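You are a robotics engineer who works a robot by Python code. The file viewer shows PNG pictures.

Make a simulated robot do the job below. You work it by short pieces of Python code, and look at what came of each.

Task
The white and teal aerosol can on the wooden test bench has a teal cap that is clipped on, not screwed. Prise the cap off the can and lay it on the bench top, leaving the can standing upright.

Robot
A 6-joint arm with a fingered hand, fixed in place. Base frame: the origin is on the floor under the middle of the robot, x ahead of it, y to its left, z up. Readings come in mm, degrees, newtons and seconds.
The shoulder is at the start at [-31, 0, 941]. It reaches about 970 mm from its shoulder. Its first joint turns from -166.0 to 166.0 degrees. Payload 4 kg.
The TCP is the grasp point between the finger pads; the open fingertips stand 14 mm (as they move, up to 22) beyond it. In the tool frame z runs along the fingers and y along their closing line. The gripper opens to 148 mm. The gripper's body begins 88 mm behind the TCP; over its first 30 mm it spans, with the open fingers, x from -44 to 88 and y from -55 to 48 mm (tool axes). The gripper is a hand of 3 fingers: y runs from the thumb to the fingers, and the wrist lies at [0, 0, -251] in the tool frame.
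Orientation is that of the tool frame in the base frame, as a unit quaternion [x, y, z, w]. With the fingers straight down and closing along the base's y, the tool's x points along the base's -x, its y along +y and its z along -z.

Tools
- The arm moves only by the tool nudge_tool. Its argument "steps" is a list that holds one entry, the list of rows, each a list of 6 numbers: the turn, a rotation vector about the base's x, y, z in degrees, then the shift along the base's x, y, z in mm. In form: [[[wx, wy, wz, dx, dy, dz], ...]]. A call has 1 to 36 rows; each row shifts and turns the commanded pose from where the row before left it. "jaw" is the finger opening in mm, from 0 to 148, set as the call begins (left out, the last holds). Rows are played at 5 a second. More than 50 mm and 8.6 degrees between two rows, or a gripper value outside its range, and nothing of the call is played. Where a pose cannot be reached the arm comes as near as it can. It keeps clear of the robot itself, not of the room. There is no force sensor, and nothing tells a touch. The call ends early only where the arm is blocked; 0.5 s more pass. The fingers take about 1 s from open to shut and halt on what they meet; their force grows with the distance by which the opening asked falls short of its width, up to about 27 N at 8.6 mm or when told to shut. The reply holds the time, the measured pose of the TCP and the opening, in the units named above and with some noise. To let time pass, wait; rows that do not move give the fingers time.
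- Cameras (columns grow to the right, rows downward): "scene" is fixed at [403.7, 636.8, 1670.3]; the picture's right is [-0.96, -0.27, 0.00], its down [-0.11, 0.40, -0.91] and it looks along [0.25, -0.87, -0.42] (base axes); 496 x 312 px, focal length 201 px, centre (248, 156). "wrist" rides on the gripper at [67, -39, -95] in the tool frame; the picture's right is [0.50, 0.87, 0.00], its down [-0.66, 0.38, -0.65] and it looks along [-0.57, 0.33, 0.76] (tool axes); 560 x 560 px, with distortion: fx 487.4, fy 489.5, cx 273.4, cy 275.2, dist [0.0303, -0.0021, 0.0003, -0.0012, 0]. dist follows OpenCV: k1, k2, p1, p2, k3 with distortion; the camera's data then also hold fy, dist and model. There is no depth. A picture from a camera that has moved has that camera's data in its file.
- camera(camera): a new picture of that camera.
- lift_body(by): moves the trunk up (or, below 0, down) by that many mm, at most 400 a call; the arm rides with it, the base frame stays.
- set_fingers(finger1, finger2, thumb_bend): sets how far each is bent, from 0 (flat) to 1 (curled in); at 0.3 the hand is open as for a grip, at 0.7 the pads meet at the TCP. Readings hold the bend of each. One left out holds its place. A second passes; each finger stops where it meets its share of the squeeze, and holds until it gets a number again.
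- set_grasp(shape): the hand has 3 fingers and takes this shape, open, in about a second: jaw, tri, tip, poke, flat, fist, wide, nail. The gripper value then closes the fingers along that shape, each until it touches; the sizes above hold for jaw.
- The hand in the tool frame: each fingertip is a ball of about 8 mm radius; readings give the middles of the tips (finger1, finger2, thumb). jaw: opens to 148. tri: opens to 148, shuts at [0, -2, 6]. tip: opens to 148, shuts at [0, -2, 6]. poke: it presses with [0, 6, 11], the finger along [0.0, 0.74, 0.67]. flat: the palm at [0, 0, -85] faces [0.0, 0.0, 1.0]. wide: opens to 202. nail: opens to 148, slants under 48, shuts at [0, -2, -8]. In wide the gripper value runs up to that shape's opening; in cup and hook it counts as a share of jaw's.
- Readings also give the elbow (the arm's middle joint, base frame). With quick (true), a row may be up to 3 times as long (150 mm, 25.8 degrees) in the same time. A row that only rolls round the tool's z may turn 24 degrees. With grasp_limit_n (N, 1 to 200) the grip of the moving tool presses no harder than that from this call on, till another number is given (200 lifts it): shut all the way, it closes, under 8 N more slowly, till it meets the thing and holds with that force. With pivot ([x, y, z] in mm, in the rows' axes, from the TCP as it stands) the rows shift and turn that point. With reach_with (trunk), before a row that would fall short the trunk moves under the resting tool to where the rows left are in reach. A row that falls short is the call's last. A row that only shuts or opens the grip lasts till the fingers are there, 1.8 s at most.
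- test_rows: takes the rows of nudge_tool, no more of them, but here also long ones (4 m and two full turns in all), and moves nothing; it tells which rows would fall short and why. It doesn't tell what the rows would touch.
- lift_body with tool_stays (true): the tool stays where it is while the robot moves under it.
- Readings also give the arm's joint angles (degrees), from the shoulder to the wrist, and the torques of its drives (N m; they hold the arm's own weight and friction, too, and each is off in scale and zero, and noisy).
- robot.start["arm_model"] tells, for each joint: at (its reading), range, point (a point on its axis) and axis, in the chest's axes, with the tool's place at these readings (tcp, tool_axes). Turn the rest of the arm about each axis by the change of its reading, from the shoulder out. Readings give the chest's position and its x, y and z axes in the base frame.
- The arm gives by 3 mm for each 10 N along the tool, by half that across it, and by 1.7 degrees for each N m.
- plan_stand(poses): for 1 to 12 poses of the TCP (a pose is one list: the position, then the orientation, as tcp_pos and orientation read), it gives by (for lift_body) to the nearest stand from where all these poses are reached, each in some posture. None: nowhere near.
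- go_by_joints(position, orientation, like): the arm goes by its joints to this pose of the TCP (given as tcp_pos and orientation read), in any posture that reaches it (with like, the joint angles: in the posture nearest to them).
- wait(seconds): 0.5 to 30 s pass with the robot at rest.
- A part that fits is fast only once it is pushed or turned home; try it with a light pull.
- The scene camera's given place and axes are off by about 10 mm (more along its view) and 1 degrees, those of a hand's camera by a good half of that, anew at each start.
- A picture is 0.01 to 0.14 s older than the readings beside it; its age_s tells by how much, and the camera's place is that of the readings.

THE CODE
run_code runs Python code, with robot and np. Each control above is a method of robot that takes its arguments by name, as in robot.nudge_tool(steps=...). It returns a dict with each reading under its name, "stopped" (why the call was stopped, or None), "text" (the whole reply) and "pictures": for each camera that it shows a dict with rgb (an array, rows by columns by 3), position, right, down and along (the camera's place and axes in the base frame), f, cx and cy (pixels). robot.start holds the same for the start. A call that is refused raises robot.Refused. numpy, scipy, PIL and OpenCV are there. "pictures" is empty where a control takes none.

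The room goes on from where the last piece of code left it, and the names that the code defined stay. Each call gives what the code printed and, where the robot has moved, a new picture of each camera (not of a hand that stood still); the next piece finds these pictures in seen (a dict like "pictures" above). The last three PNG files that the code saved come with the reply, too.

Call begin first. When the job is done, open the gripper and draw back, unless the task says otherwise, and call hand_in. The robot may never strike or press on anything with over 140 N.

Request:
begin()

```text
The code runs in /workdir/runs/start0.
time: 0.0
tcp_pos: [11.4, -343.9, 1188.1]
orientation: [0.0, 1.0, 0.0, 0.0]
finger_gap: 147.8
shape: jaw
bend: [0.3, 0.3, 0.3]
fingertips: [[71.0, 40.8, 5.9], [-71.7, 41.3, 6.6], [-0.1, -81.9, 5.5]]
joint angles: [100.8, -2.0, 0.0, 78.3, 12.9, 105.8, 172.5]
joint torques: [1.97, -6.42, 0.01, -6.93, -0.06, 0.01, 0.01]
elbow: [47.0, -25.1, 1307.1]
trunk travel left (down, up): [-93.0, 224.0]
chest position: [-59.2, 0.1, 947.6]
chest axes: [[0.9757, 0.0004, -0.219], [-0.0004, 1.0, 0.0], [0.219, 0.0001, 0.9757]]
at 0 s; pictures: scene, wrist
```

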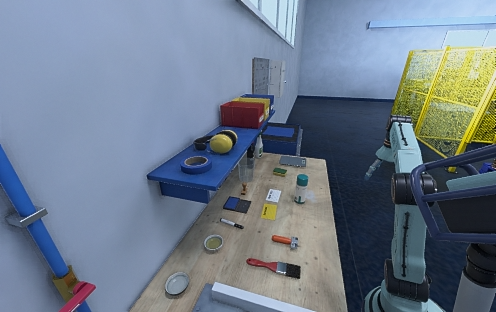

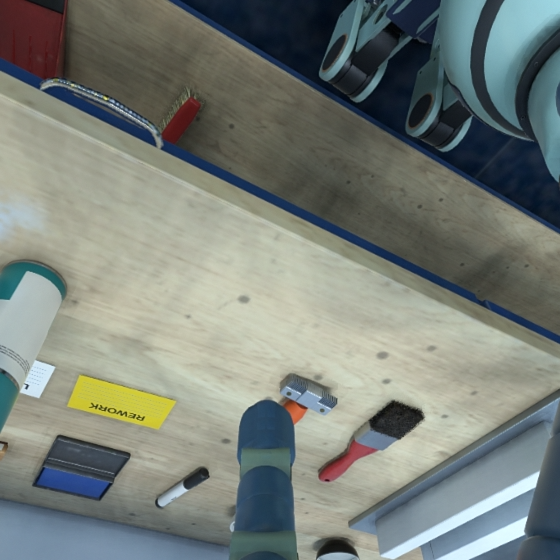

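```python
from PIL import Image
import json
s=robot.start
for k,v in s.items():
    if k=='pictures': continue
    print(k, v)
for c,p in s['pictures'].items():
    print(c,{k:v for k,v in p.items() if k!='rgb'})
im=Image.fromarray(s['pictures']['scene']['rgb'])
im.resize((1488,936),Image.LANCZOS).save('a.png')
im.crop((230,140,350,240)).resize((1200,1000),Image.BICUBIC).save('b.png')
```

```text
stopped None
text time: 0.0
tcp_pos: [11.4, -343.9, 1188.1]
orientation: [0.0, 1.0, 0.0, 0.0]
finger_gap: 147.8
shape: jaw
bend: [0.3, 0.3, 0.3]
fingertips: [[71.0, 40.8, 5.9], [-71.7, 41.3, 6.6], [-0.1, -81.9, 5.5]]
joint angles: [100.8, -2.0, 0.0, 78.3, 12.9, 105.8, 172.5]
joint torques: [1.97, -6.42, 0.01, -6.93, -0.06, 0.01, 0.01]
elbow: [47.0, -25.1, 1307.1]
trunk travel left (down, up): [-93.0, 224.0]
chest position: [-59.2, 0.1, 947.6]
chest axes: [[0.9757, 0.0004, -0.219], [-0.0004, 1.0, 0.0], [0.219, 0.0001, 0.9757]]
time 0.0
tcp_pos [11.4, -343.9, 1188.1]
orientation [0.0, 1.0, 0.0, 0.0]
finger_gap 147.8
shape jaw
bend [0.3, 0.3, 0.3]
fingertips [[71.0, 40.8, 5.9], [-71.7, 41.3, 6.6], [-0.1, -81.9, 5.5]]
joint angles [100.8, -2.0, 0.0, 78.3, 12.9, 105.8, 172.5]
joint torques [1.97, -6.42, 0.01, -6.93, -0.06, 0.01, 0.01]
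elbow [47.0, -25.1, 1307.1]
trunk travel left (down, up) [-93.0, 224.0]
chest position [-59.2, 0.1, 947.6]
chest axes [[0.9757, 0.0004, -0.219], [-0.0004, 1.0, 0.0], [0.219, 0.0001, 0.9757]]
arm_model {'at': [100.8, -2.03, 0.0, 78.26, 12.91, 105.78, 172.46], 'range': [[-164.0, 164.0], [-84.0, 118.0], [0.0, 0.0], [2.0, 147.0], [-164.0, 164.0], [-115.0, 115.0], [-172.0, 172.0]], 'point': [[30.0, 0.0, -167.5], [30.0, 0.0, 0.0], [30.7, 3.9, 112.2], [25.4, -24.3, 375.5], [6.9, -120.9, 438.8], [-35.9, -345.1, 494.7], [-20.5, -345.1, 426.4]], 'axis': [[0.0, 0.0, -1.0], [0.9823, -0.1874, 0.0], [0.0, 0.0, 0.0], [0.9823, -0.1874, 0.0], [-0.182, -0.954, 0.238], [0.9674, -0.1305, 0.2169], [0.2188, -0.0001, -0.9758]], 'slides': [False, False, False, False, False, False, False], 'tcp': [19.0, -345.1, 250.1], 'tool_axes': [[-0.9758, -0.0008, -0.2188], [-0.0007, 1.0, -0.0002], [0.2188, -0.0001, -0.9758]]}
scene {'position': array([ 403.7,  636.8, 1670.3]), 'right': array([-0.9623, -0.272 ,  0.    ]), 'down': array([-0.1141,  0.4036, -0.9078]), 'along': array([ 0.247 , -0.8736, -0.4194]), 'f': 201.0, 'cx': 248.0, 'cy': 156.0, 'age_s': 0.038}
wrist {'position': array([ -55.3, -383.7, 1280.6]), 'right': array([-5.003e-01,  8.658e-01,  4.000e-04]), 'down': array([0.6552, 0.3782, 0.6539]), 'along': array([ 0.566 ,  0.3274, -0.7566]), 'f': 487.4, 'cx': 273.4, 'cy': 275.2, 'fy': 489.5, 'dist': array([ 0.0303, -0.0021,  0.0003, -0.0012,  0.    ]), 'model': 'radial', 'age_s': 0.029}
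at 0 s; pictures: a.png, b.png
```

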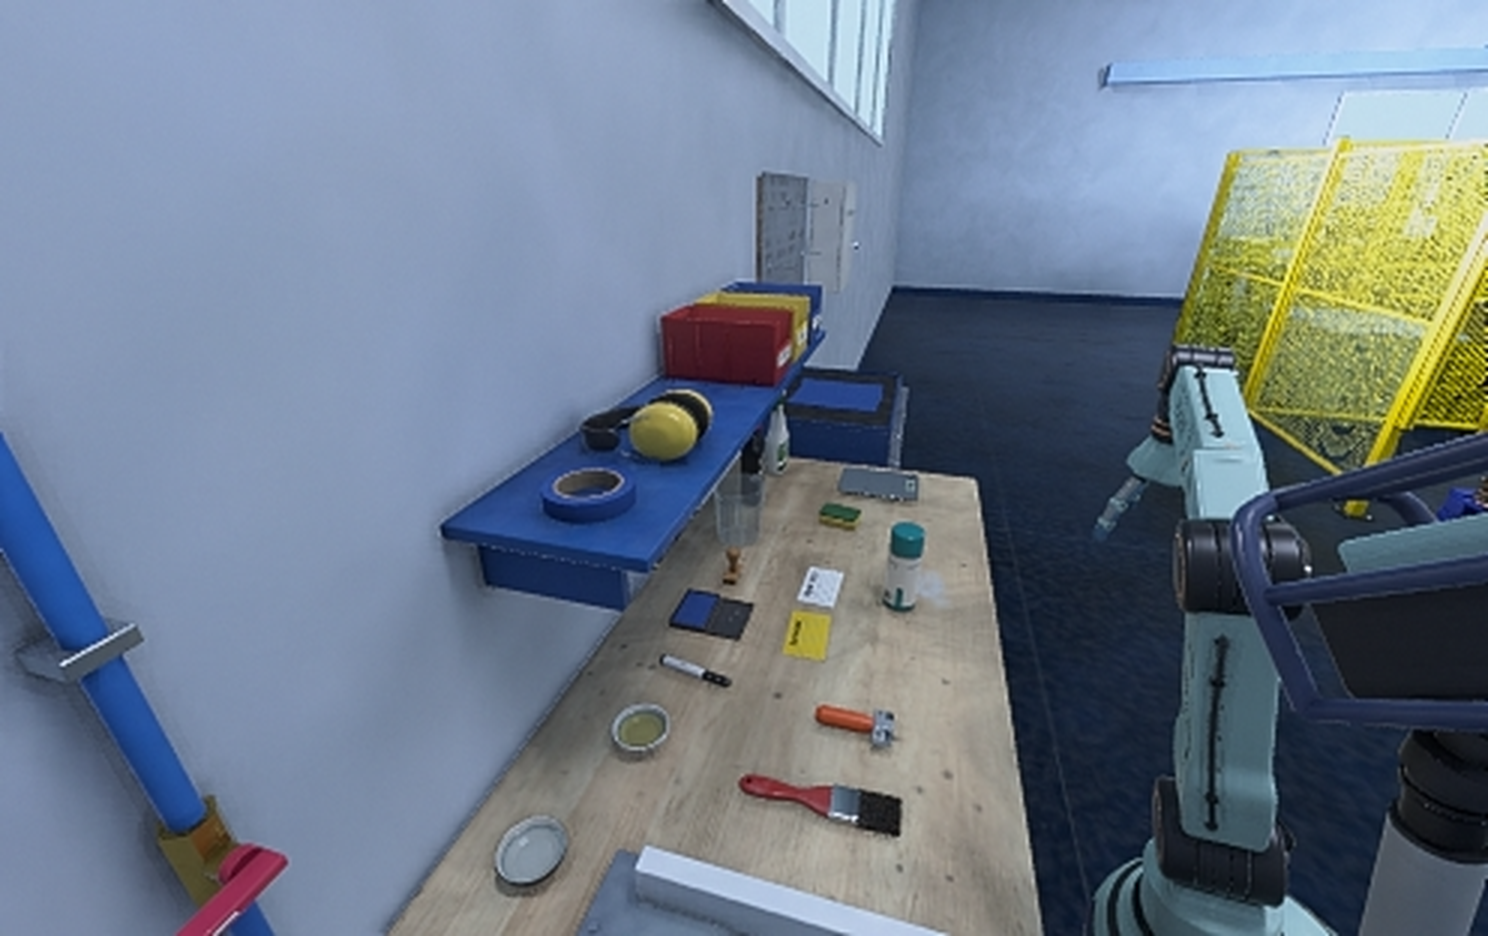

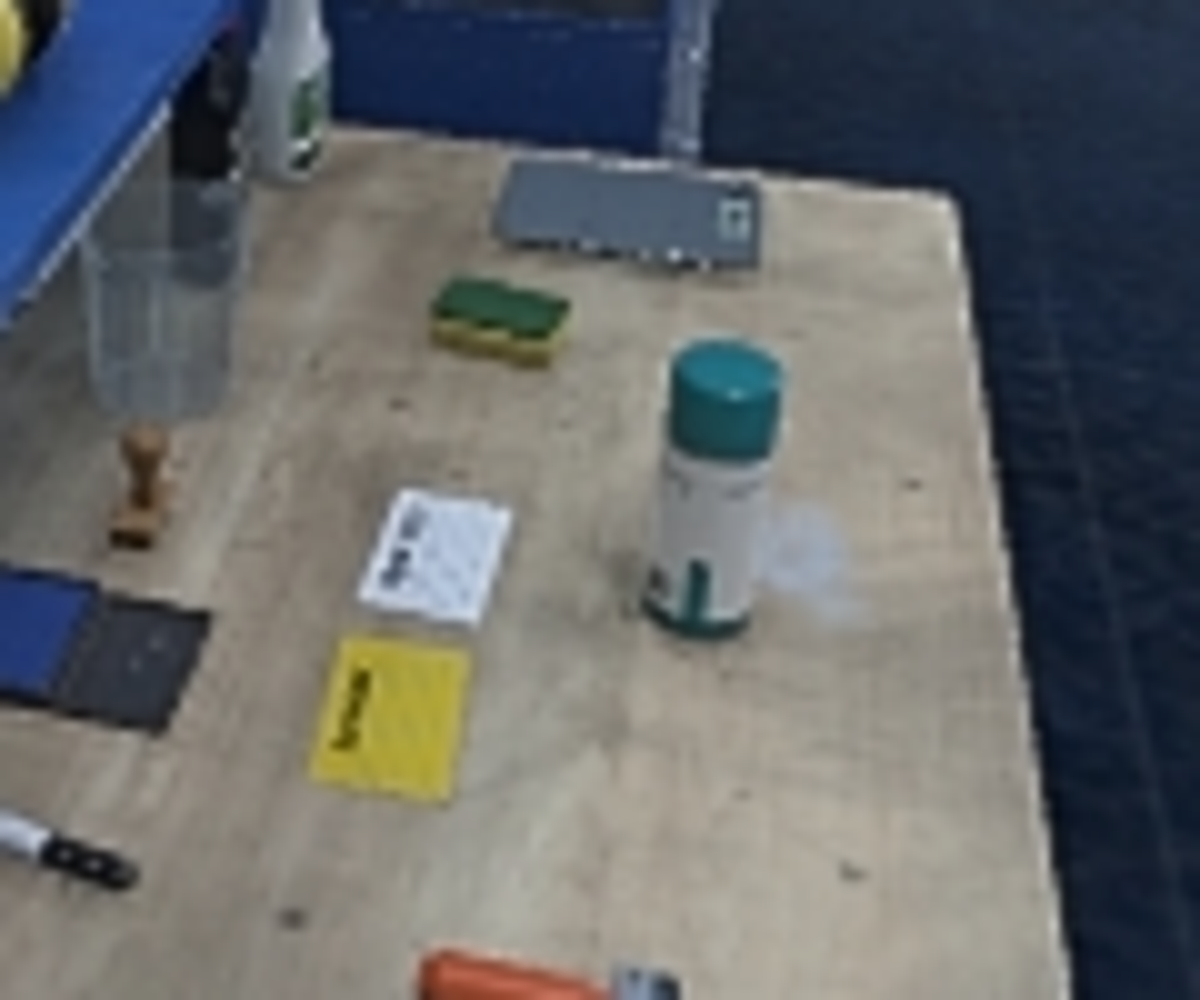

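```python
import cv2
from scipy.spatial.transform import Rotation as Rot
np.set_printoptions(precision=2,suppress=True,linewidth=150)
def ray(p,u,v):
    if 'dist' in p:
        K=np.array([[p['f'],0,p['cx']],[0,p['fy'],p['cy']],[0,0,1]])
        x,y=cv2.undistortPoints(np.array([[[u,v]]],float),K,np.array(p['dist']))[0,0]
    else:
        x,y=(u-p['cx'])/p['f'],(v-p['cy'])/p['f']
    d=np.array(p['along'])+x*np.array(p['right'])+y*np.array(p['down'])
    return np.array(p['position']),d/np.linalg.norm(d)
def proj(p,P):
    P=np.atleast_2d(P)-np.array(p['position'])
    c=np.stack([P@p['right'],P@p['down'],P@p['along']],1)
    if 'dist' in p:
        K=np.array([[p['f'],0,p['cx']],[0,p['fy'],p['cy']],[0,0,1]])
        return cv2.projectPoints(c.reshape(-1,1,3),np.zeros(3),np.zeros(3),K,np.array(p['dist']))[0].reshape(-1,2)
    return np.stack([p['cx']+p['f']*c[:,0]/c[:,2],p['cy']+p['f']*c[:,1]/c[:,2]],1)
def tri(rs):
    A=np.zeros((3,3));b=np.zeros(3)
    for o,d in rs:
        M=np.eye(3)-np.outer(d,d);A+=M;b+=M@o
    P=np.linalg.solve(A,b)
    return P,[round(float(np.linalg.norm(np.cross(P-o,d))),1) for o,d in rs]
def onz(p,u,v,z):
    o,d=ray(p,u,v);return o+d*(z-o[2])/d[2]
S0=s['pictures']['scene'];W0=s['pictures']['wrist']
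pairs={'yellow':((269.3,211.8),(122,402)),'can':((299.8,199.5),(33,284)),'marker tip':((243,227.5),(205,472)),'brushend':((247,261),(324,476))}
for k,(a,b) in pairs.items():
    print(k,tri([ray(S0,*a),ray(W0,*b)]))
Image.fromarray(W0['rgb']).resize((1120,1120),Image.LANCZOS).save('a.png')
```

```text
yellow (array([ 534.76, -279.61,  890.97]), [0.8, 0.8])
can (array([ 369.86, -431.19,  898.98]), [3.2, 3.2])
marker tip (array([ 639.8 , -109.11,  900.49]), [3.6, 3.6])
brushend (array([566.95,  66.73, 894.84]), [4.4, 4.4])
at 0 s; pictures: a.png
```

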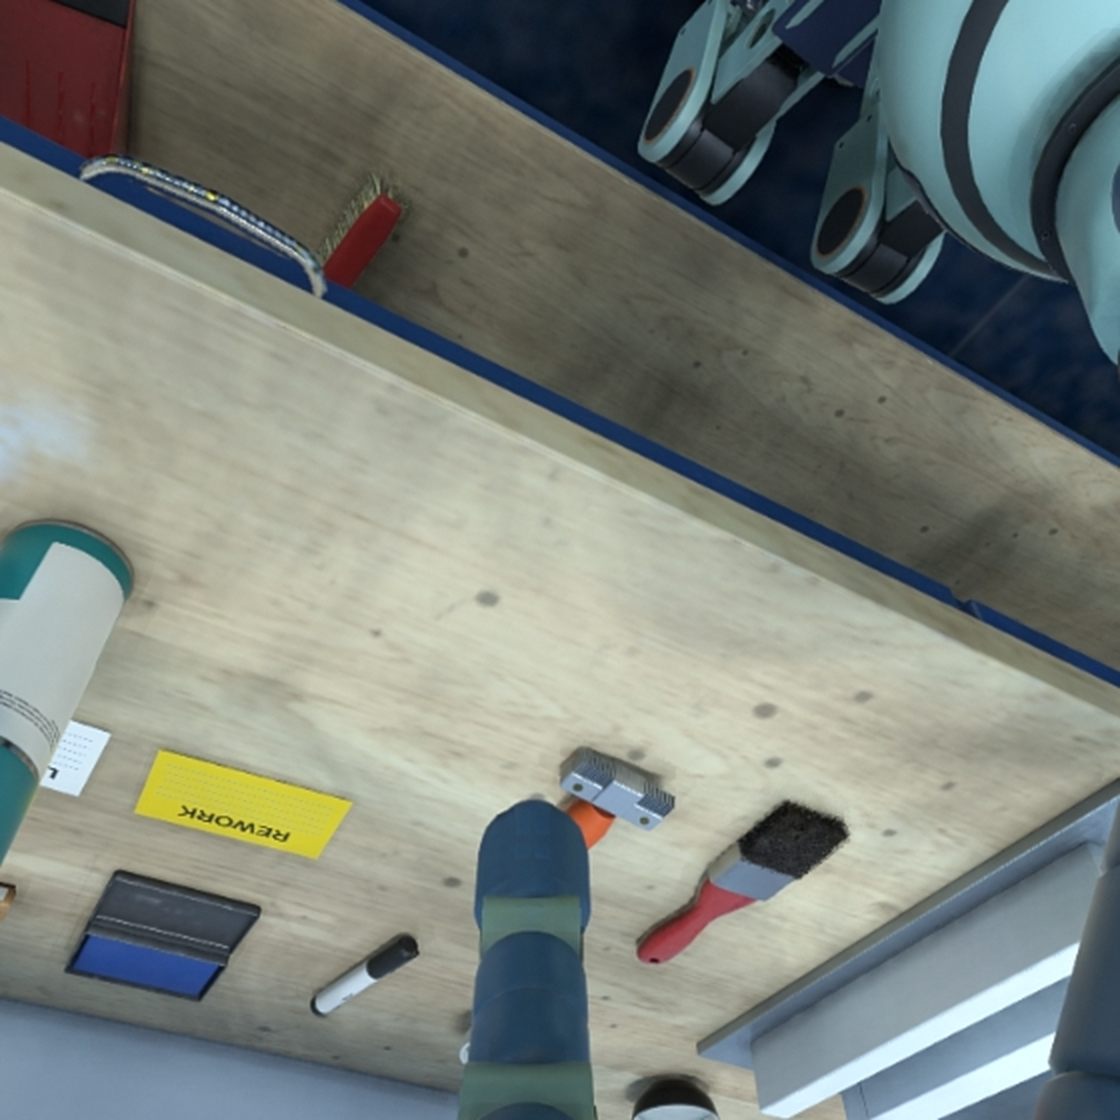

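```python
for k,(u,v) in {'far right corner':(325,160),'front edge near':(346,310),'back edge':(131,310),'sponge':(280,173),'plate':(293,162),'cup':(246,180),'white card':(273.5,195.5),'stain':(310,195),'orange':(285,240)}.items():
    print(k,onz(S0,u,v,892))
for z in (1040,1060,1080,1100): print(z,proj(S0,[370,-431,z]))
def pose(r): return np.array(r['tcp_pos']),Rot.from_quat(r['orientation'])
cur={'p':np.array(s['tcp_pos']),'R':Rot.from_quat(s['orientation'])}
def rows_to(p,R,step=30,astep=6,p0=None,R0=None):
    p0=cur['p'] if p0 is None else p0; R0=cur['R'] if R0 is None else R0
    dp=np.array(p,float)-p0; w=(R*R0.inv()).as_rotvec(degrees=True)
    n=int(max(1,np.ceil(np.linalg.norm(dp)/step),np.ceil(np.linalg.norm(w)/astep)))
    return [list(map(float,np.r_[w/n,dp/n]))]*n
def brief(r):
    print({k:r[k] for k in ('time','stopped','tcp_pos','orientation','finger_gap','bend','joint angles','joint torques') if k in r})
def move(p,R=None,step=30,astep=6,quiet=False,**kw):
    R=cur['R'] if R is None else R
    rows=rows_to(p,R,step,astep)
    for i in range(0,len(rows),36):
        r=robot.nudge_tool(steps=[rows[i:i+36]],**kw)
        if r['stopped']: 
            print('STOPPED',r['text']); cur['p'],cur['R']=pose(r); return r
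    cur['p']=np.array(p,float);cur['R']=R
    if not quiet: brief(r)
    e=np.linalg.norm(np.array(r['tcp_pos'])-cur['p'])
    if e>4: print('off by',e, r['text'])
    return r
print(robot.test_rows(steps=[rows_to([150,-560,1200],cur['R'])])['text'])
r=move([150,-560,1200])
print(r['text'])
```

```text
far right corner [  183.25 -1088.52   892.  ]
front edge near [187.58 150.25 892.  ]
back edge [906.12 353.35 892.  ]
sponge [ 535.69 -747.9   892.  ]
plate [ 452.78 -971.14  892.  ]
cup [ 761.96 -576.38  892.  ]
white card [ 537.14 -442.24  892.  ]
stain [ 309.65 -512.2   892.  ]
orange [425.31 -98.84 892.  ]
1040 [[302.59 180.53]]
1060 [[302.98 177.61]]
1080 [[303.37 174.65]]
1100 [[303.77 171.65]]
would fall short: row 1, 2, 3, 4, 5, 6, 7, 8, 9 (row 1: joint 6 at its end (1 is at the shoulder); short by 25.0 mm and 0.0 degrees; the last pose is in reach with the trunk moved by 200.0 mm; with reach_with the robot looks for a place from which the rows are in reach)
fingertips at the last pose, as now bent (base frame): [[81.0, -520.0, 1193.0], [223.0, -520.0, 1193.0], [152.0, -643.0, 1193.0]]
{'time': 0.5, 'stopped': None, 'tcp_pos': [14.3, -348.8, 1186.7], 'orientation': [0.0, 1.0, 0.0, 0.0], 'finger_gap': 147.8, 'bend': [0.3, 0.3, 0.3], 'joint angles': [100.5, -1.4, 0.0, 77.6, 12.9, 105.8, 172.7], 'joint torques': [1.98, -6.93, 0.14, -6.75, -0.02, 0.0, -0.04]}
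off by 251.3897770395606 time: 0.5
tcp_pos: [14.3, -348.8, 1186.7]
orientation: [0.0, 1.0, 0.0, 0.0]
finger_gap: 147.8
shape: jaw
bend: [0.3, 0.3, 0.3]
fingertips: [[71.0, 40.8, 5.9], [-71.7, 41.3, 6.6], [-0.1, -81.9, 5.5]]
joint angles: [100.5, -1.4, 0.0, 77.6, 12.9, 105.8, 172.7]
joint torques: [1.98, -6.93, 0.14, -6.75, -0.02, 0.0, -0.04]
elbow: [46.5, -28.9, 1307.4]
out of reach, approached as far as the arm can: row 1 (row 1: joint 6 at its end (1 is at the shoulder); short by 25.0 mm and 0.0 degrees)
joints allow a turn about the tool's z of: [0.0, -340.0]
trunk travel left (down, up): [-93.0, 224.0]
chest position: [-59.2, -0.1, 947.6]
chest axes: [[0.9757, 0.0, -0.219], [0.0, 1.0, 0.0003], [0.219, -0.0003, 0.9757]]
time: 0.5
tcp_pos: [14.3, -348.8, 1186.7]
orientation: [0.0, 1.0, 0.0, 0.0]
finger_gap: 147.8
shape: jaw
bend: [0.3, 0.3, 0.3]
fingertips: [[71.0, 40.8, 5.9], [-71.7, 41.3, 6.6], [-0.1, -81.9, 5.5]]
joint angles: [100.5, -1.4, 0.0, 77.6, 12.9, 105.8, 172.7]
joint torques: [1.98, -6.93, 0.14, -6.75, -0.02, 0.0, -0.04]
elbow: [46.5, -28.9, 1307.4]
out of reach, approached as far as the arm can: row 1 (row 1: joint 6 at its end (1 is at the shoulder); short by 25.0 mm and 0.0 degrees)
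joints allow a turn about the tool's z of: [0.0, -340.0]
trunk travel left (down, up): [-93.0, 224.0]
chest position: [-59.2, -0.1, 947.6]
chest axes: [[0.9757, 0.0, -0.219], [0.0, 1.0, 0.0003], [0.219, -0.0003, 0.9757]]
at 0 s; pictures: scene, wrist
```

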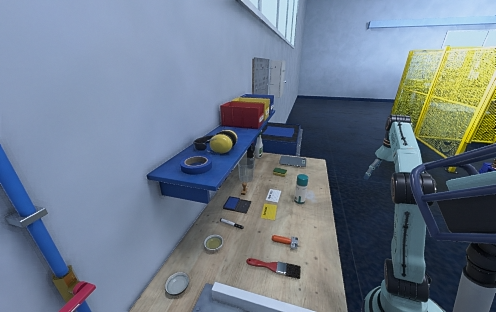

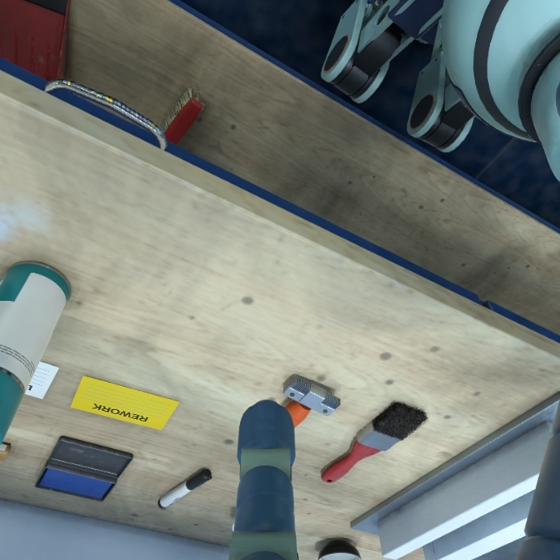

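```python
AM=s['arm_model']
def fk(q,r):
    C=np.array(r['chest axes']).T; c0=np.array(r['chest position'])
    p=np.array(AM['tcp'],float); R=np.array(AM['tool_axes']).T
    pts=[np.array(x,float) for x in AM['point']]; ax=[np.array(x,float) for x in AM['axis']]
    for i in range(7):
        if i==2: continue
        a=ax[i]/np.linalg.norm(ax[i]); M=Rot.from_rotvec(a*np.radians(q[i]-AM['at'][i])).as_matrix(); o=pts[i].copy()
        p=o+M@(p-o);R=M@R
        for j in range(i+1,7):
            pts[j]=o+M@(pts[j]-o); ax[j]=M@ax[j]
    return c0+C@p, C@R, [c0+C@x for x in pts],[C@x for x in ax]
print(fk(r['joint angles'],r)[:2])
cur['p'],cur['R']=pose(r)
RD=Rot.from_quat([0,1,0,0])
def Rz(a): return Rot.from_euler('z',a,degrees=True)
last={'r':r}
def move(p,R=None,step=30,astep=6,quiet=False,**kw):
    R=cur['R'] if R is None else R
    rows=rows_to(p,R,step,astep)
    for i in range(0,len(rows),36):
        r=robot.nudge_tool(steps=[rows[i:i+36]],**kw); last['r']=r
        if r['stopped'] or 'out of reach' in r['text']: 
            print('STOPPED',r['text']); cur['p'],cur['R']=pose(r); raise RuntimeError('short')
    cur['p']=np.array(p,float);cur['R']=R
    if not quiet: brief(r)
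    e=np.linalg.norm(np.array(r['tcp_pos'])-cur['p'])
    if e>4: print('off by',e)
    return r
def test(p,R=None,**kw):
    R=cur['R'] if R is None else R
    t=robot.test_rows(steps=[rows_to(p,R,**kw)])['text']; print(t); return t
test([240,-600,1200],Rz(40)*RD)
```

```text
(array([  15.07, -349.36, 1187.  ]), array([[-1., -0., -0.],
       [-0.,  1.,  0.],
       [ 0.,  0., -1.]]))
would fall short: row 6, 7, 8, 9, 10, 11, 12 (row 6: joint 5, 6 at its end (1 is at the shoulder); short by 10.0 mm and 1.0 degrees; the last pose is in reach with the trunk moved by 200.0 mm; with reach_with the robot looks for a place from which the rows are in reach)
fingertips at the last pose, as now bent (base frame): [[159.0, -614.0, 1195.0], [267.0, -523.0, 1195.0], [293.0, -662.0, 1195.0]]
at 0 s; pictures: scene, wrist
```

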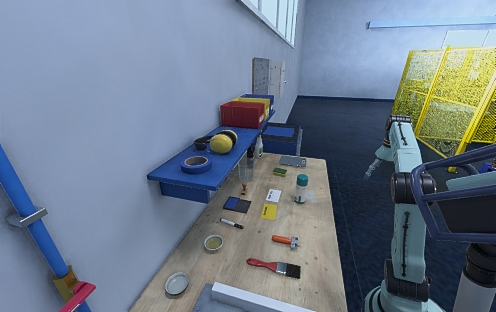

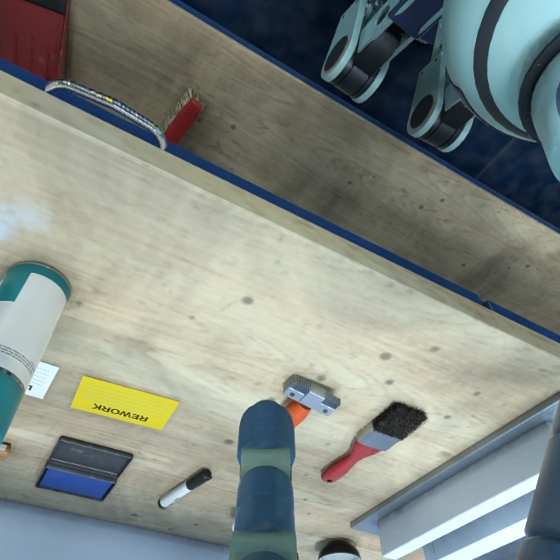

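```python
move(cur['p'],Rz(45)*RD)
r=robot.lift_body(by=200,tool_stays=True);print(r['text'])
cur['p'],cur['R']=pose(r)
test([270,-600,1200],Rz(45)*RD)
```

```text
{'time': 2.6, 'stopped': None, 'tcp_pos': [13.3, -349.1, 1187.2], 'orientation': [-0.385, 0.923, 0.001, -0.001], 'finger_gap': 147.8, 'bend': [0.3, 0.3, 0.3], 'joint angles': [100.6, -1.5, 0.0, 77.6, 12.8, 105.8, 127.4], 'joint torques': [2.18, -7.06, 0.21, -6.78, 0.01, -0.13, 0.02]}
time: 6.2
tcp_pos: [12.6, -349.5, 1186.6]
orientation: [-0.384, 0.923, 0.001, -0.001]
finger_gap: 147.8
shape: jaw
bend: [0.3, 0.3, 0.3]
fingertips: [[71.0, 40.8, 5.9], [-71.7, 41.3, 6.6], [-0.1, -81.9, 5.5]]
joint angles: [90.0, -4.1, 0.0, 113.9, 6.5, 70.3, 132.6]
joint torques: [1.25, -7.53, 0.17, -7.86, 0.1, 0.06, -0.06]
elbow: [20.2, -10.4, 1519.7]
trunk travel left (down, up): [-293.0, 24.0]
chest position: [-48.4, 0.5, 1148.2]
chest axes: [[0.994, 0.0, -0.1098], [0.0, 1.0, 0.0], [0.1098, 0.0, 0.994]]
would fall short: row 12 (row 12: the arm is stretched; short by 10.0 mm and 0.0 degrees; no clear posture reaches the last pose from here; it does with the tool turned by [-11.0, -11.0, 0.0] degrees about the base axes; with reach_with the robot looks for a place from which the rows are in reach)
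fingertips at the last pose, as now bent (base frame): [[191.0, -621.0, 1195.0], [291.0, -520.0, 1195.0], [329.0, -657.0, 1195.0]]
at 6 s; pictures: scene, wrist
```

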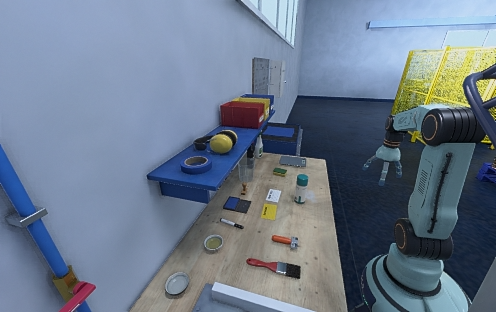

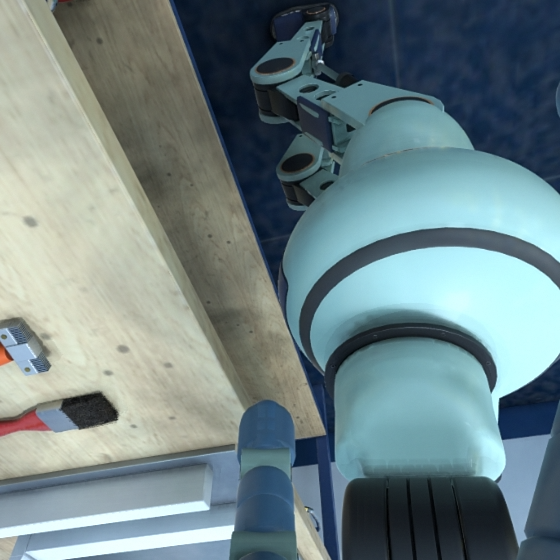

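```python
r=move([230,-560,1170],Rz(20)*RD)
V={}
def snap(name,cam='wrist'):
    p=robot.camera(camera=cam)['pictures'][cam]; V[name]=p; return p
def show(p,fn='a.png',box=None,scale=2):
    im=Image.fromarray(p['rgb'])
    if box: im=im.crop(box)
    im.resize((int(im.width*scale),int(im.height*scale)),Image.BICUBIC).save(fn)
p=snap('v1');show(p)
```

```text
STOPPED time: 8.6
tcp_pos: [193.6, -519.6, 1174.6]
orientation: [-0.217, 0.976, 0.001, 0.005]
finger_gap: 147.8
shape: jaw
bend: [0.3, 0.3, 0.3]
fingertips: [[71.0, 40.8, 5.9], [-71.7, 41.3, 6.6], [-0.1, -81.9, 5.5]]
joint angles: [71.3, 26.9, 0.0, 71.8, 6.6, 79.3, 172.5]
joint torques: [2.56, -17.88, 0.1, -7.39, 0.06, -0.08, -0.02]
elbow: [83.3, -193.1, 1449.7]
out of reach, approached as far as the arm can: row 10 (row 10: joint 6 at its end (1 is at the shoulder); short by 28.0 mm and 3.0 degrees)
joints allow a turn about the tool's z of: [0.0, -340.0]
trunk travel left (down, up): [-293.0, 24.0]
chest position: [-47.9, 0.7, 1148.3]
chest axes: [[0.9939, 0.0, -0.1102], [0.0, 1.0, -0.0002], [0.1102, 0.0002, 0.9939]]
Traceback (most recent call last):
  File "code6", line 2, in <module>
    r=move([230,-560,1170],Rz(20)*RD)
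  File "code4", line 25, in move
    print('STOPPED',r['text']); cur['p'],cur['R']=pose(r); raise RuntimeError('short')
                                                           ^^^^^^^^^^^^^^^^^^^^^^^^^^^
RuntimeError: short
at 9 s; pictures: scene, wrist
```

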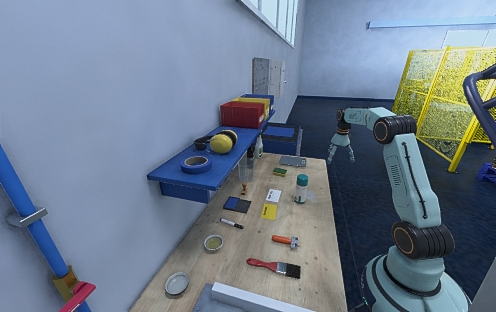

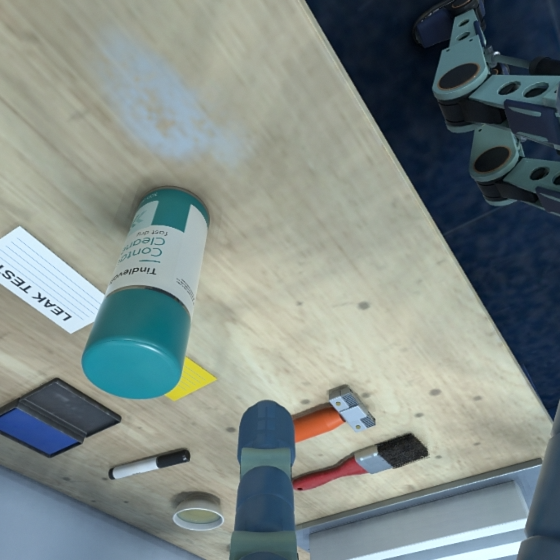

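```python
V={}
def snap(name,cam='wrist'):
    p=robot.camera(camera=cam)['pictures'][cam]; V[name]=p; return p
def show(p,fn='a.png',box=None,scale=2):
    im=Image.fromarray(p['rgb'])
    if box: im=im.crop(box)
    im.resize((int(im.width*scale),int(im.height*scale)),Image.BICUBIC).save(fn)
p=snap('v1');show(p,'a.png',(40,170,260,410),5)
test([310,-540,1160],Rz(70)*RD)
r=move([310,-540,1160],Rz(70)*RD)
p=snap('v2');show(p,'b.png')
```

```text
every row is in reach
fingertips at the last pose, as now bent (base frame): [[245.0, -594.0, 1154.0], [293.0, -461.0, 1154.0], [385.0, -569.0, 1155.0]]
{'time': 10.6, 'stopped': None, 'tcp_pos': [307.0, -543.8, 1161.4], 'orientation': [-0.574, 0.819, -0.002, -0.002], 'finger_gap': 147.8, 'bend': [0.3, 0.3, 0.3], 'joint angles': [61.5, 40.6, 0.0, 48.9, 5.3, 87.4, 138.3], 'joint torques': [2.26, -21.98, 0.22, -7.34, 0.11, -0.15, 0.04]}
off by 5.039841267341652
at 11 s; pictures: scene, wrist, a.png, b.png
```

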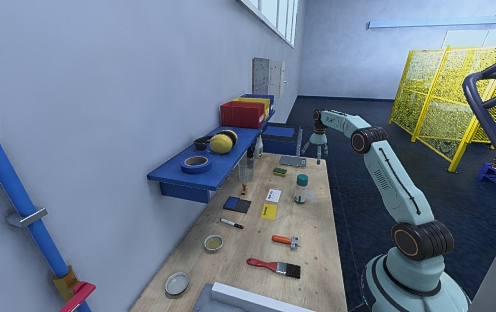

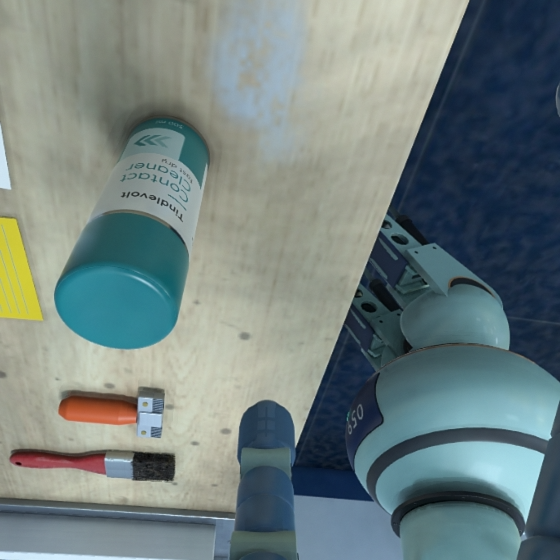

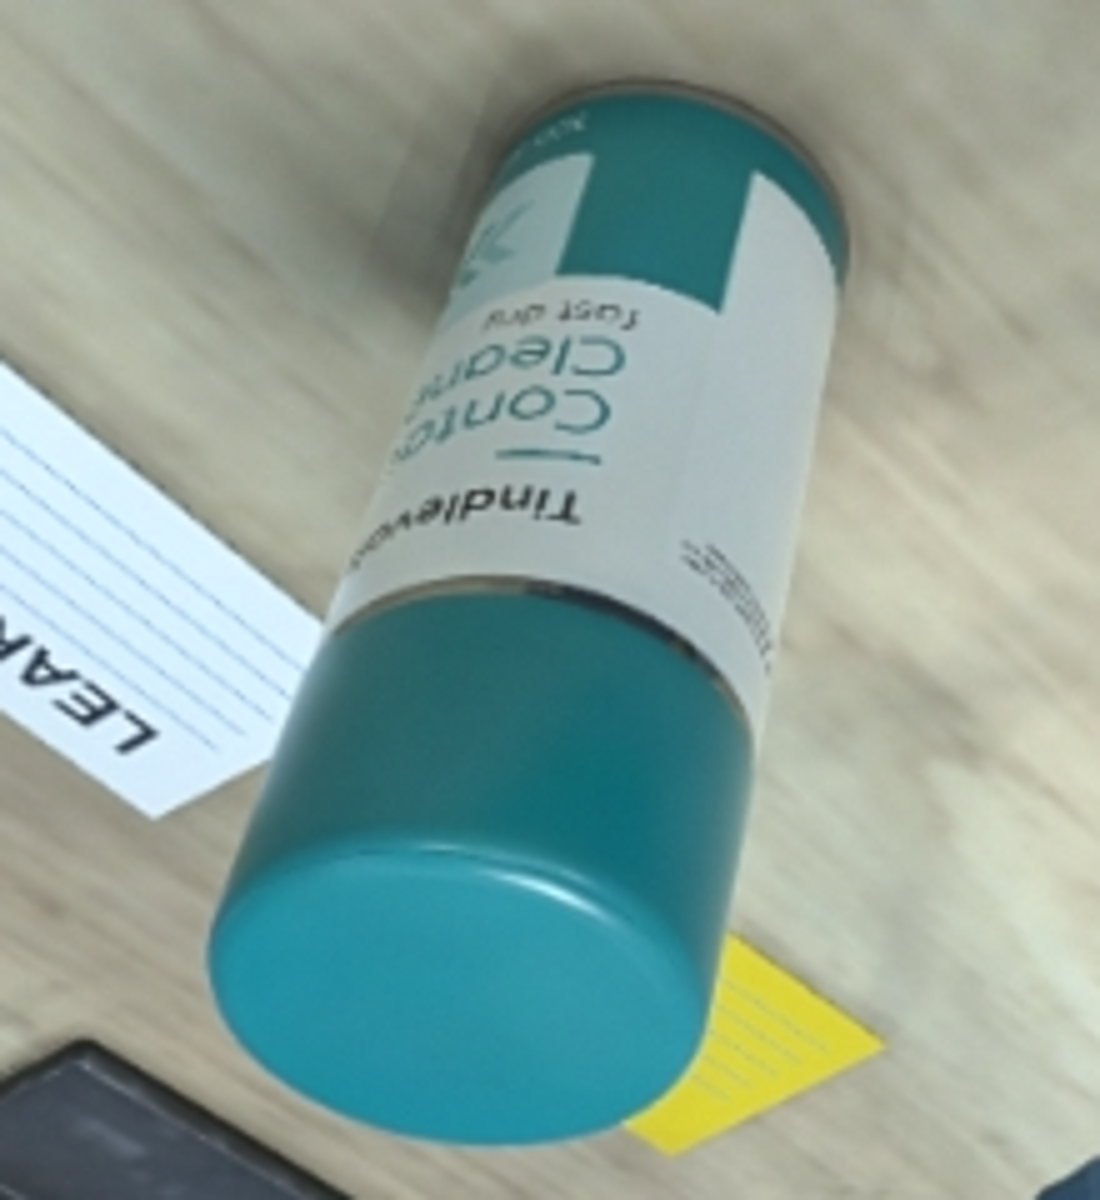

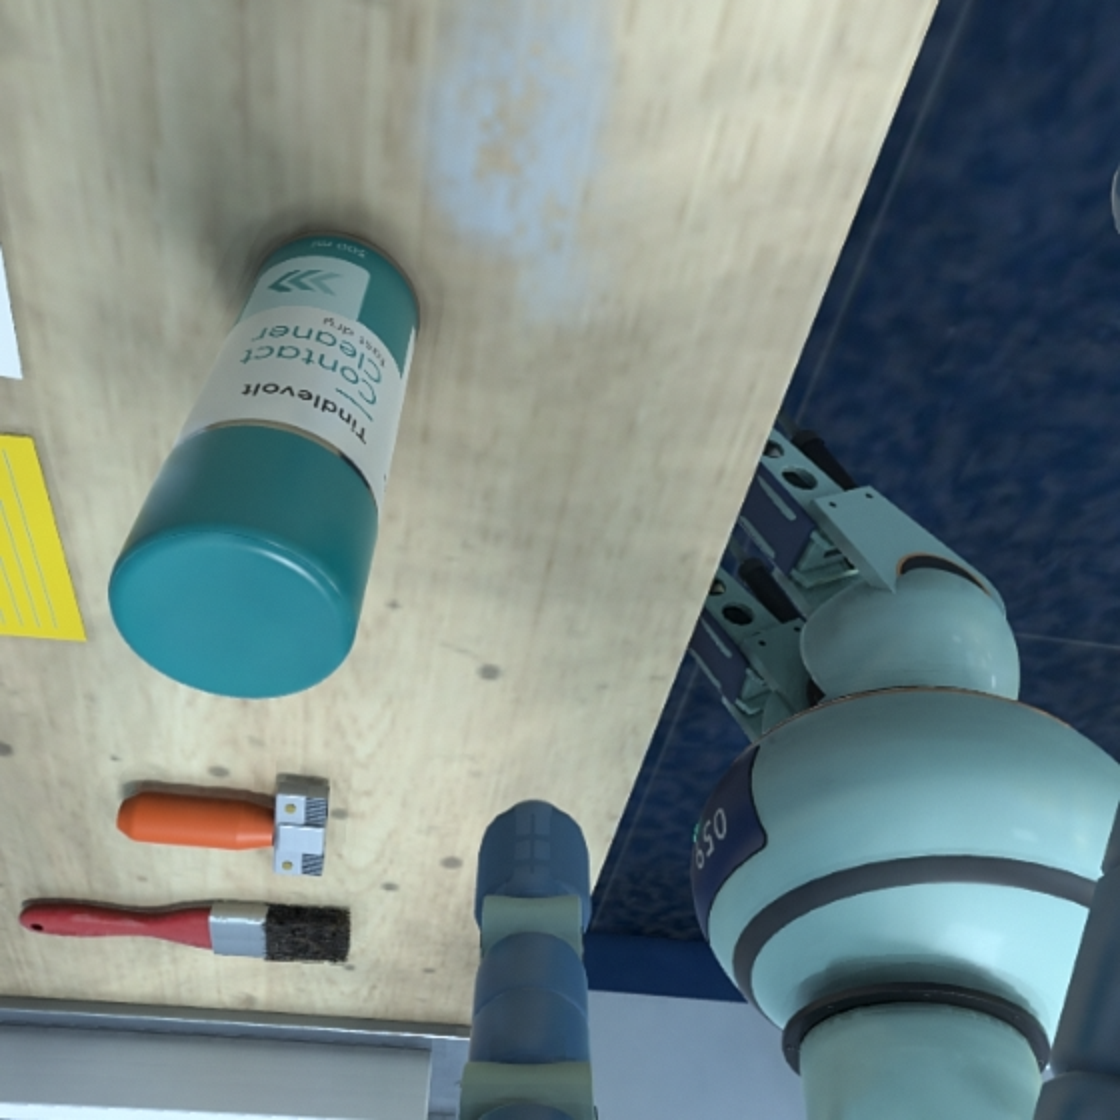

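```python
def sync():
    r=robot.wait(seconds=0.5); last['r']=r
    cur['p'],cur['R']=pose(r); return r
sync()
test([410,-490,1160],Rz(115)*RD)
r=move([410,-490,1160],Rz(115)*RD); sync()
p=snap('v3');show(p,'a.png')
test([420,-370,1160],Rz(190)*RD)
r=move([420,-370,1160],Rz(190)*RD); sync()
p=snap('v4');show(p,'b.png')
test([310,-360,1160],Rz(275)*RD)
r=move([310,-360,1160],Rz(275)*RD); sync()
p=snap('v5');show(p,'c.png')
```

```text
every row is in reach
fingertips at the last pose, as now bent (base frame): [[404.0, -569.0, 1153.0], [343.0, -440.0, 1153.0], [485.0, -452.0, 1153.0]]
{'time': 13.1, 'stopped': None, 'tcp_pos': [410.9, -487.0, 1158.9], 'orientation': [0.844, -0.536, 0.002, -0.001], 'finger_gap': 147.8, 'bend': [0.3, 0.3, 0.3], 'joint angles': [50.8, 44.1, 0.0, 40.9, 5.1, 90.9, 104.3], 'joint torques': [2.06, -23.39, 0.21, -7.21, 0.09, -0.07, -0.01]}
every row is in reach
fingertips at the last pose, as now bent (base frame): [[497.0, -398.0, 1154.0], [357.0, -423.0, 1155.0], [406.0, -289.0, 1154.0]]
{'time': 16.5, 'stopped': None, 'tcp_pos': [420.7, -367.6, 1161.2], 'orientation': [0.996, 0.089, -0.001, 0.005], 'finger_gap': 147.8, 'bend': [0.3, 0.3, 0.3], 'joint angles': [42.0, 26.3, 0.0, 70.9, 4.0, 77.8, 37.2], 'joint torques': [1.26, -18.87, 0.22, -7.28, 0.11, 0.13, 0.03]}
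every row is in reach
fingertips at the last pose, as now bent (base frame): [[344.0, -288.0, 1152.0], [356.0, -430.0, 1153.0], [227.0, -370.0, 1153.0]]
{'time': 20.4, 'stopped': None, 'tcp_pos': [307.3, -363.6, 1160.1], 'orientation': [0.675, 0.738, -0.002, 0.002], 'finger_gap': 147.8, 'bend': [0.3, 0.3, 0.3], 'joint angles': [50.9, 13.4, 0.0, 92.0, 5.1, 70.4, -57.5], 'joint torques': [1.37, -13.66, -0.05, -7.58, -0.13, 0.12, 0.03]}
off by 4.501110973970769
at 21 s; pictures: scene, wrist, a.png, b.png, c.png
```

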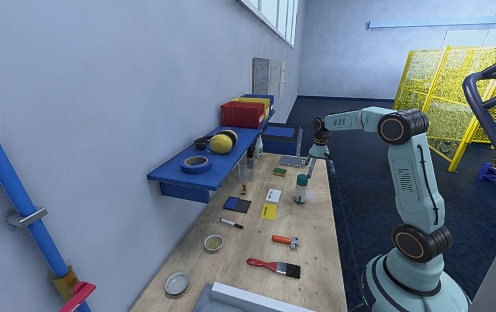

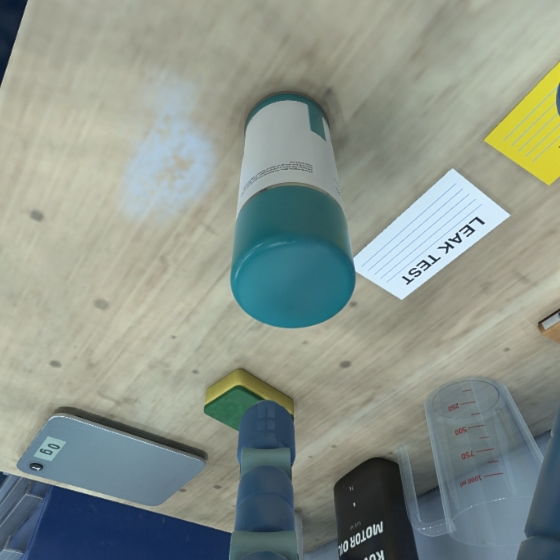

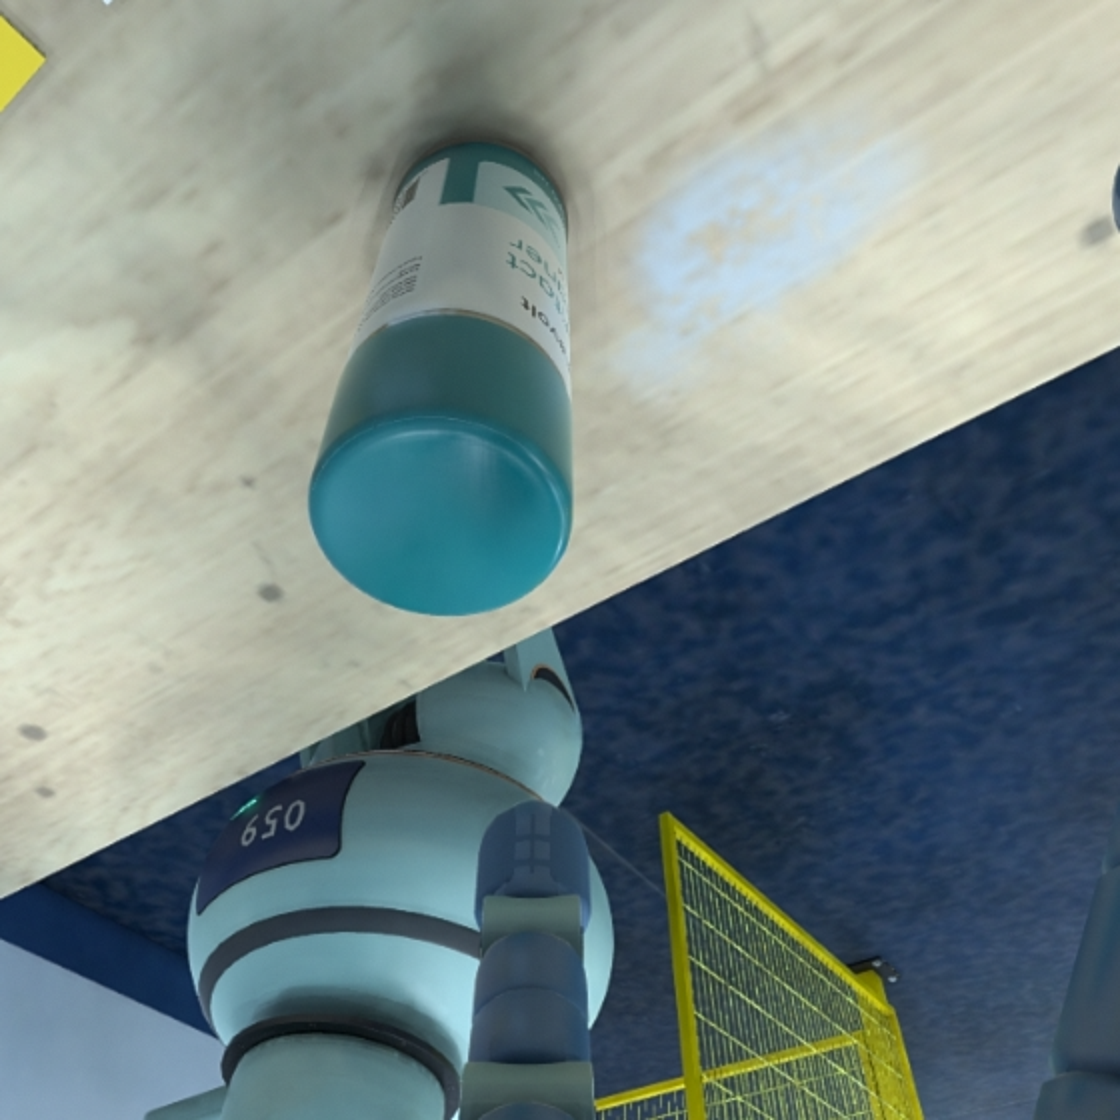

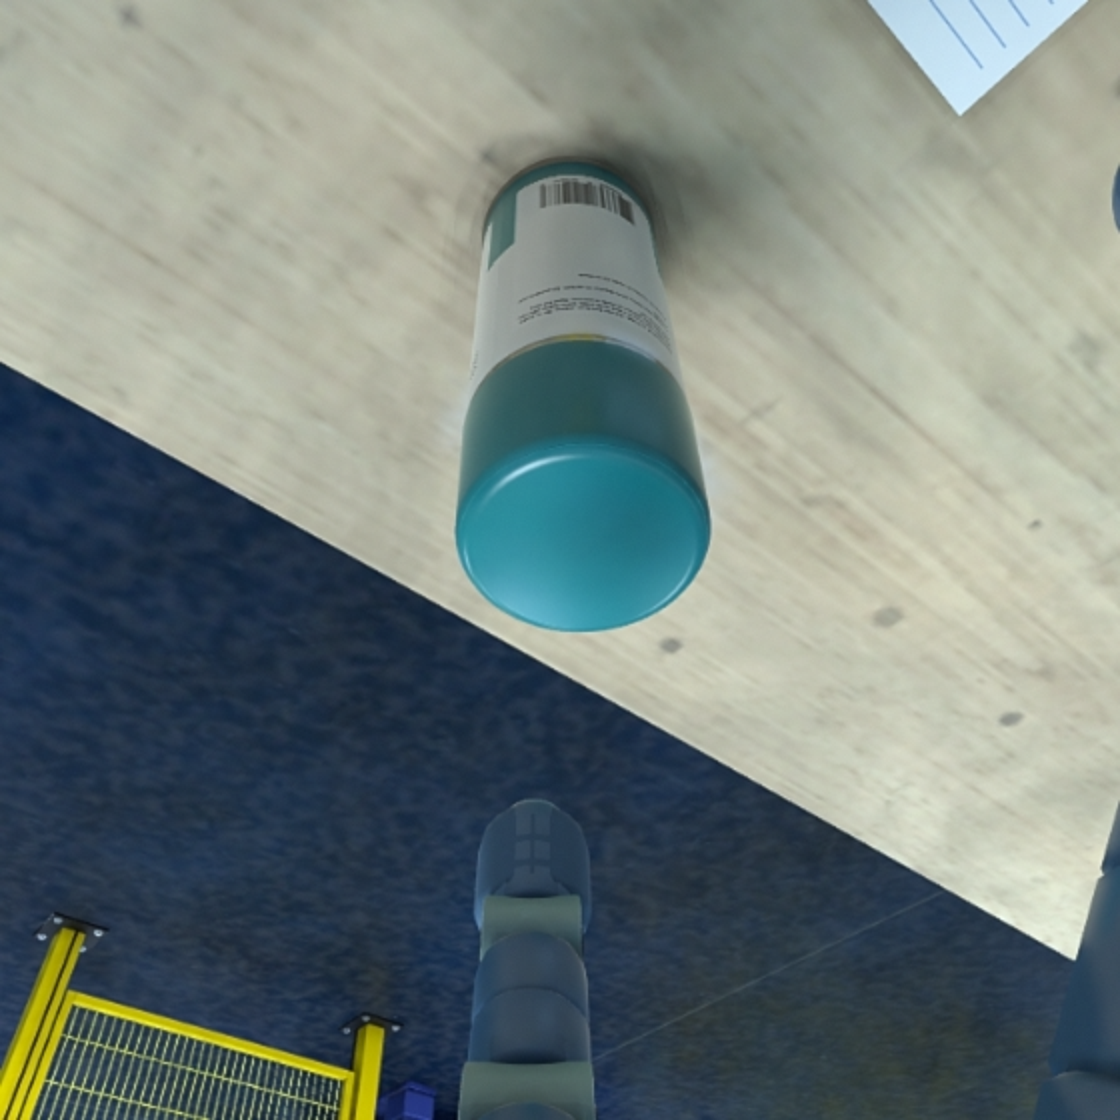

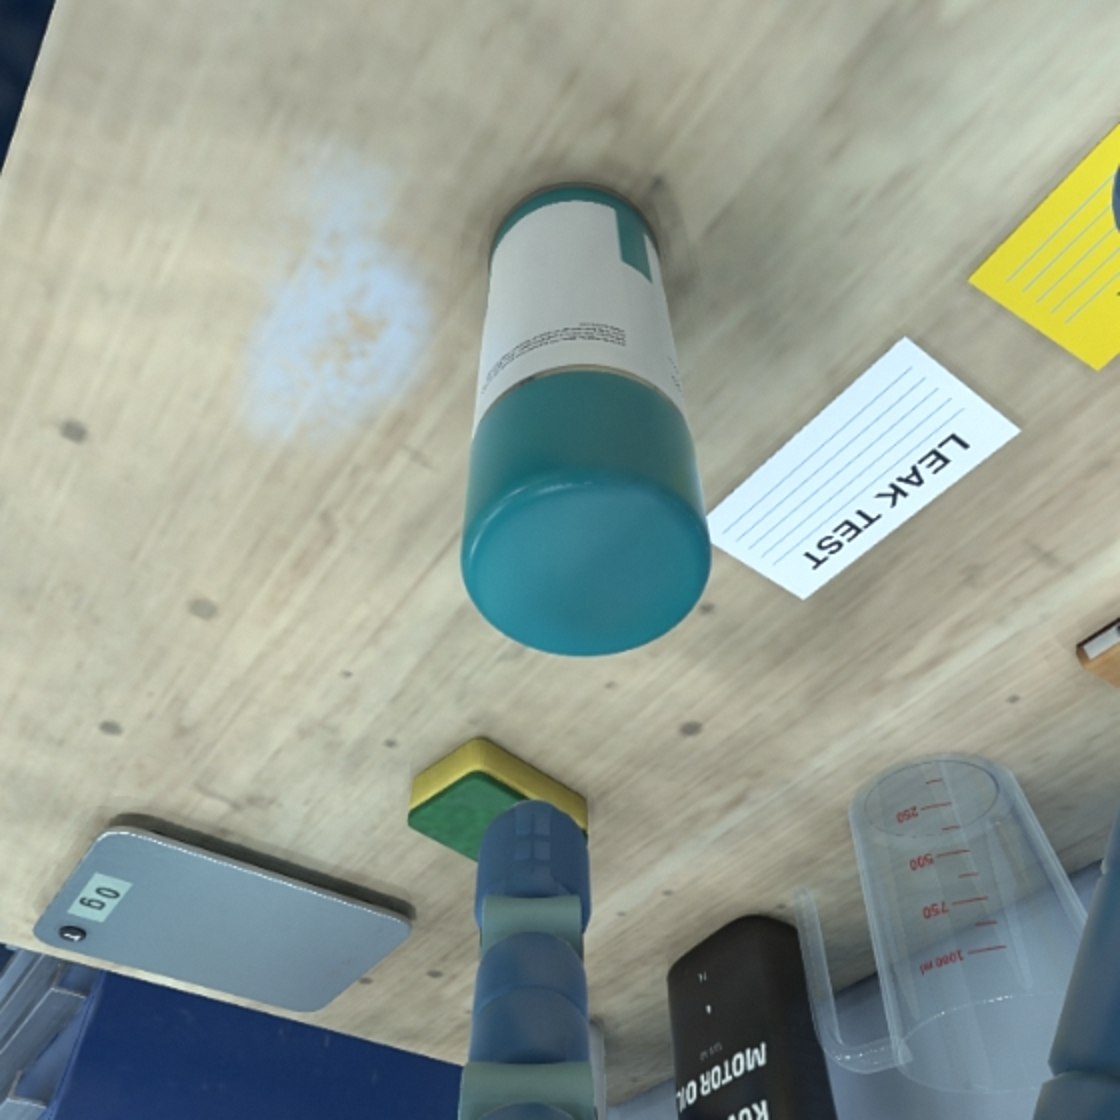

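```python
h=lambda U,V_:((U+.5)/2-.5,(V_+.5)/2-.5)
obs={'v1':[(363,306),(20,226),(71,333),(216,378),(173,401),(435,392)],
'v2':[h(489,671),h(21,378),h(30,436),h(86,640),h(451,862),h(219,771),h(394,604)],
'v3':[h(269,592),h(109,5),h(46,60),h(32,732),h(1096,232),h(248,482),h(44,792)],
'v4':[h(959,116),h(671,645),h(888,617),h(1011,718),h(1035,524),h(126,15)],
'v5':[h(906,337),h(1020,430),h(803,599),h(969,281),h(1098,370),h(73,430),h(202,607),h(110,728),h(691,729),h(346,674)]}
for k,l in obs.items():
    print(k,[tuple(np.round(onz(V[k],u,v,892)[:2])) for u,v in l])
```

```text
v1 [(np.float64(282.0), np.float64(-223.0)), (np.float64(498.0), np.float64(-500.0)), (np.float64(577.0), np.float64(-374.0)), (np.float64(495.0), np.float64(-215.0)), (np.float64(573.0), np.float64(-209.0)), (np.float64(280.0), np.float64(-32.0))]
v2 [(np.float64(282.0), np.float64(-224.0)), (np.float64(501.0), np.float64(-370.0)), (np.float64(502.0), np.float64(-340.0)), (np.float64(494.0), np.float64(-211.0)), (np.float64(281.0), np.float64(-34.0)), (np.float64(430.0), np.float64(-108.0)), (np.float64(337.0), np.float64(-265.0))]
v3 [(np.float64(279.0), np.float64(-221.0)), (np.float64(494.0), np.float64(-369.0)), (np.float64(496.0), np.float64(-338.0)), (np.float64(277.0), np.float64(-31.0)), (np.float64(232.0), np.float64(-613.0)), (np.float64(333.0), np.float64(-263.0)), (np.float64(237.0), np.float64(12.0))]
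v4 [(np.float64(488.0), np.float64(-504.0)), (np.float64(230.0), np.float64(-616.0)), (np.float64(318.0), np.float64(-689.0)), (np.float64(313.0), np.float64(-810.0)), (np.float64(402.0), np.float64(-691.0)), (np.float64(330.0), np.float64(-265.0))]
v5 [(np.float64(496.0), np.float64(-379.0)), (np.float64(572.0), np.float64(-382.0)), (np.float64(568.0), np.float64(-511.0)), (np.float64(497.0), np.float64(-349.0)), (np.float64(574.0), np.float64(-344.0)), (np.float64(230.0), np.float64(-622.0)), (np.float64(318.0), np.float64(-694.0)), (np.float64(312.0), np.float64(-817.0)), (np.float64(589.0), np.float64(-624.0)), (np.float64(402.0), np.float64(-697.0))]
at 21 s; pictures: none, as the robot has not moved
```

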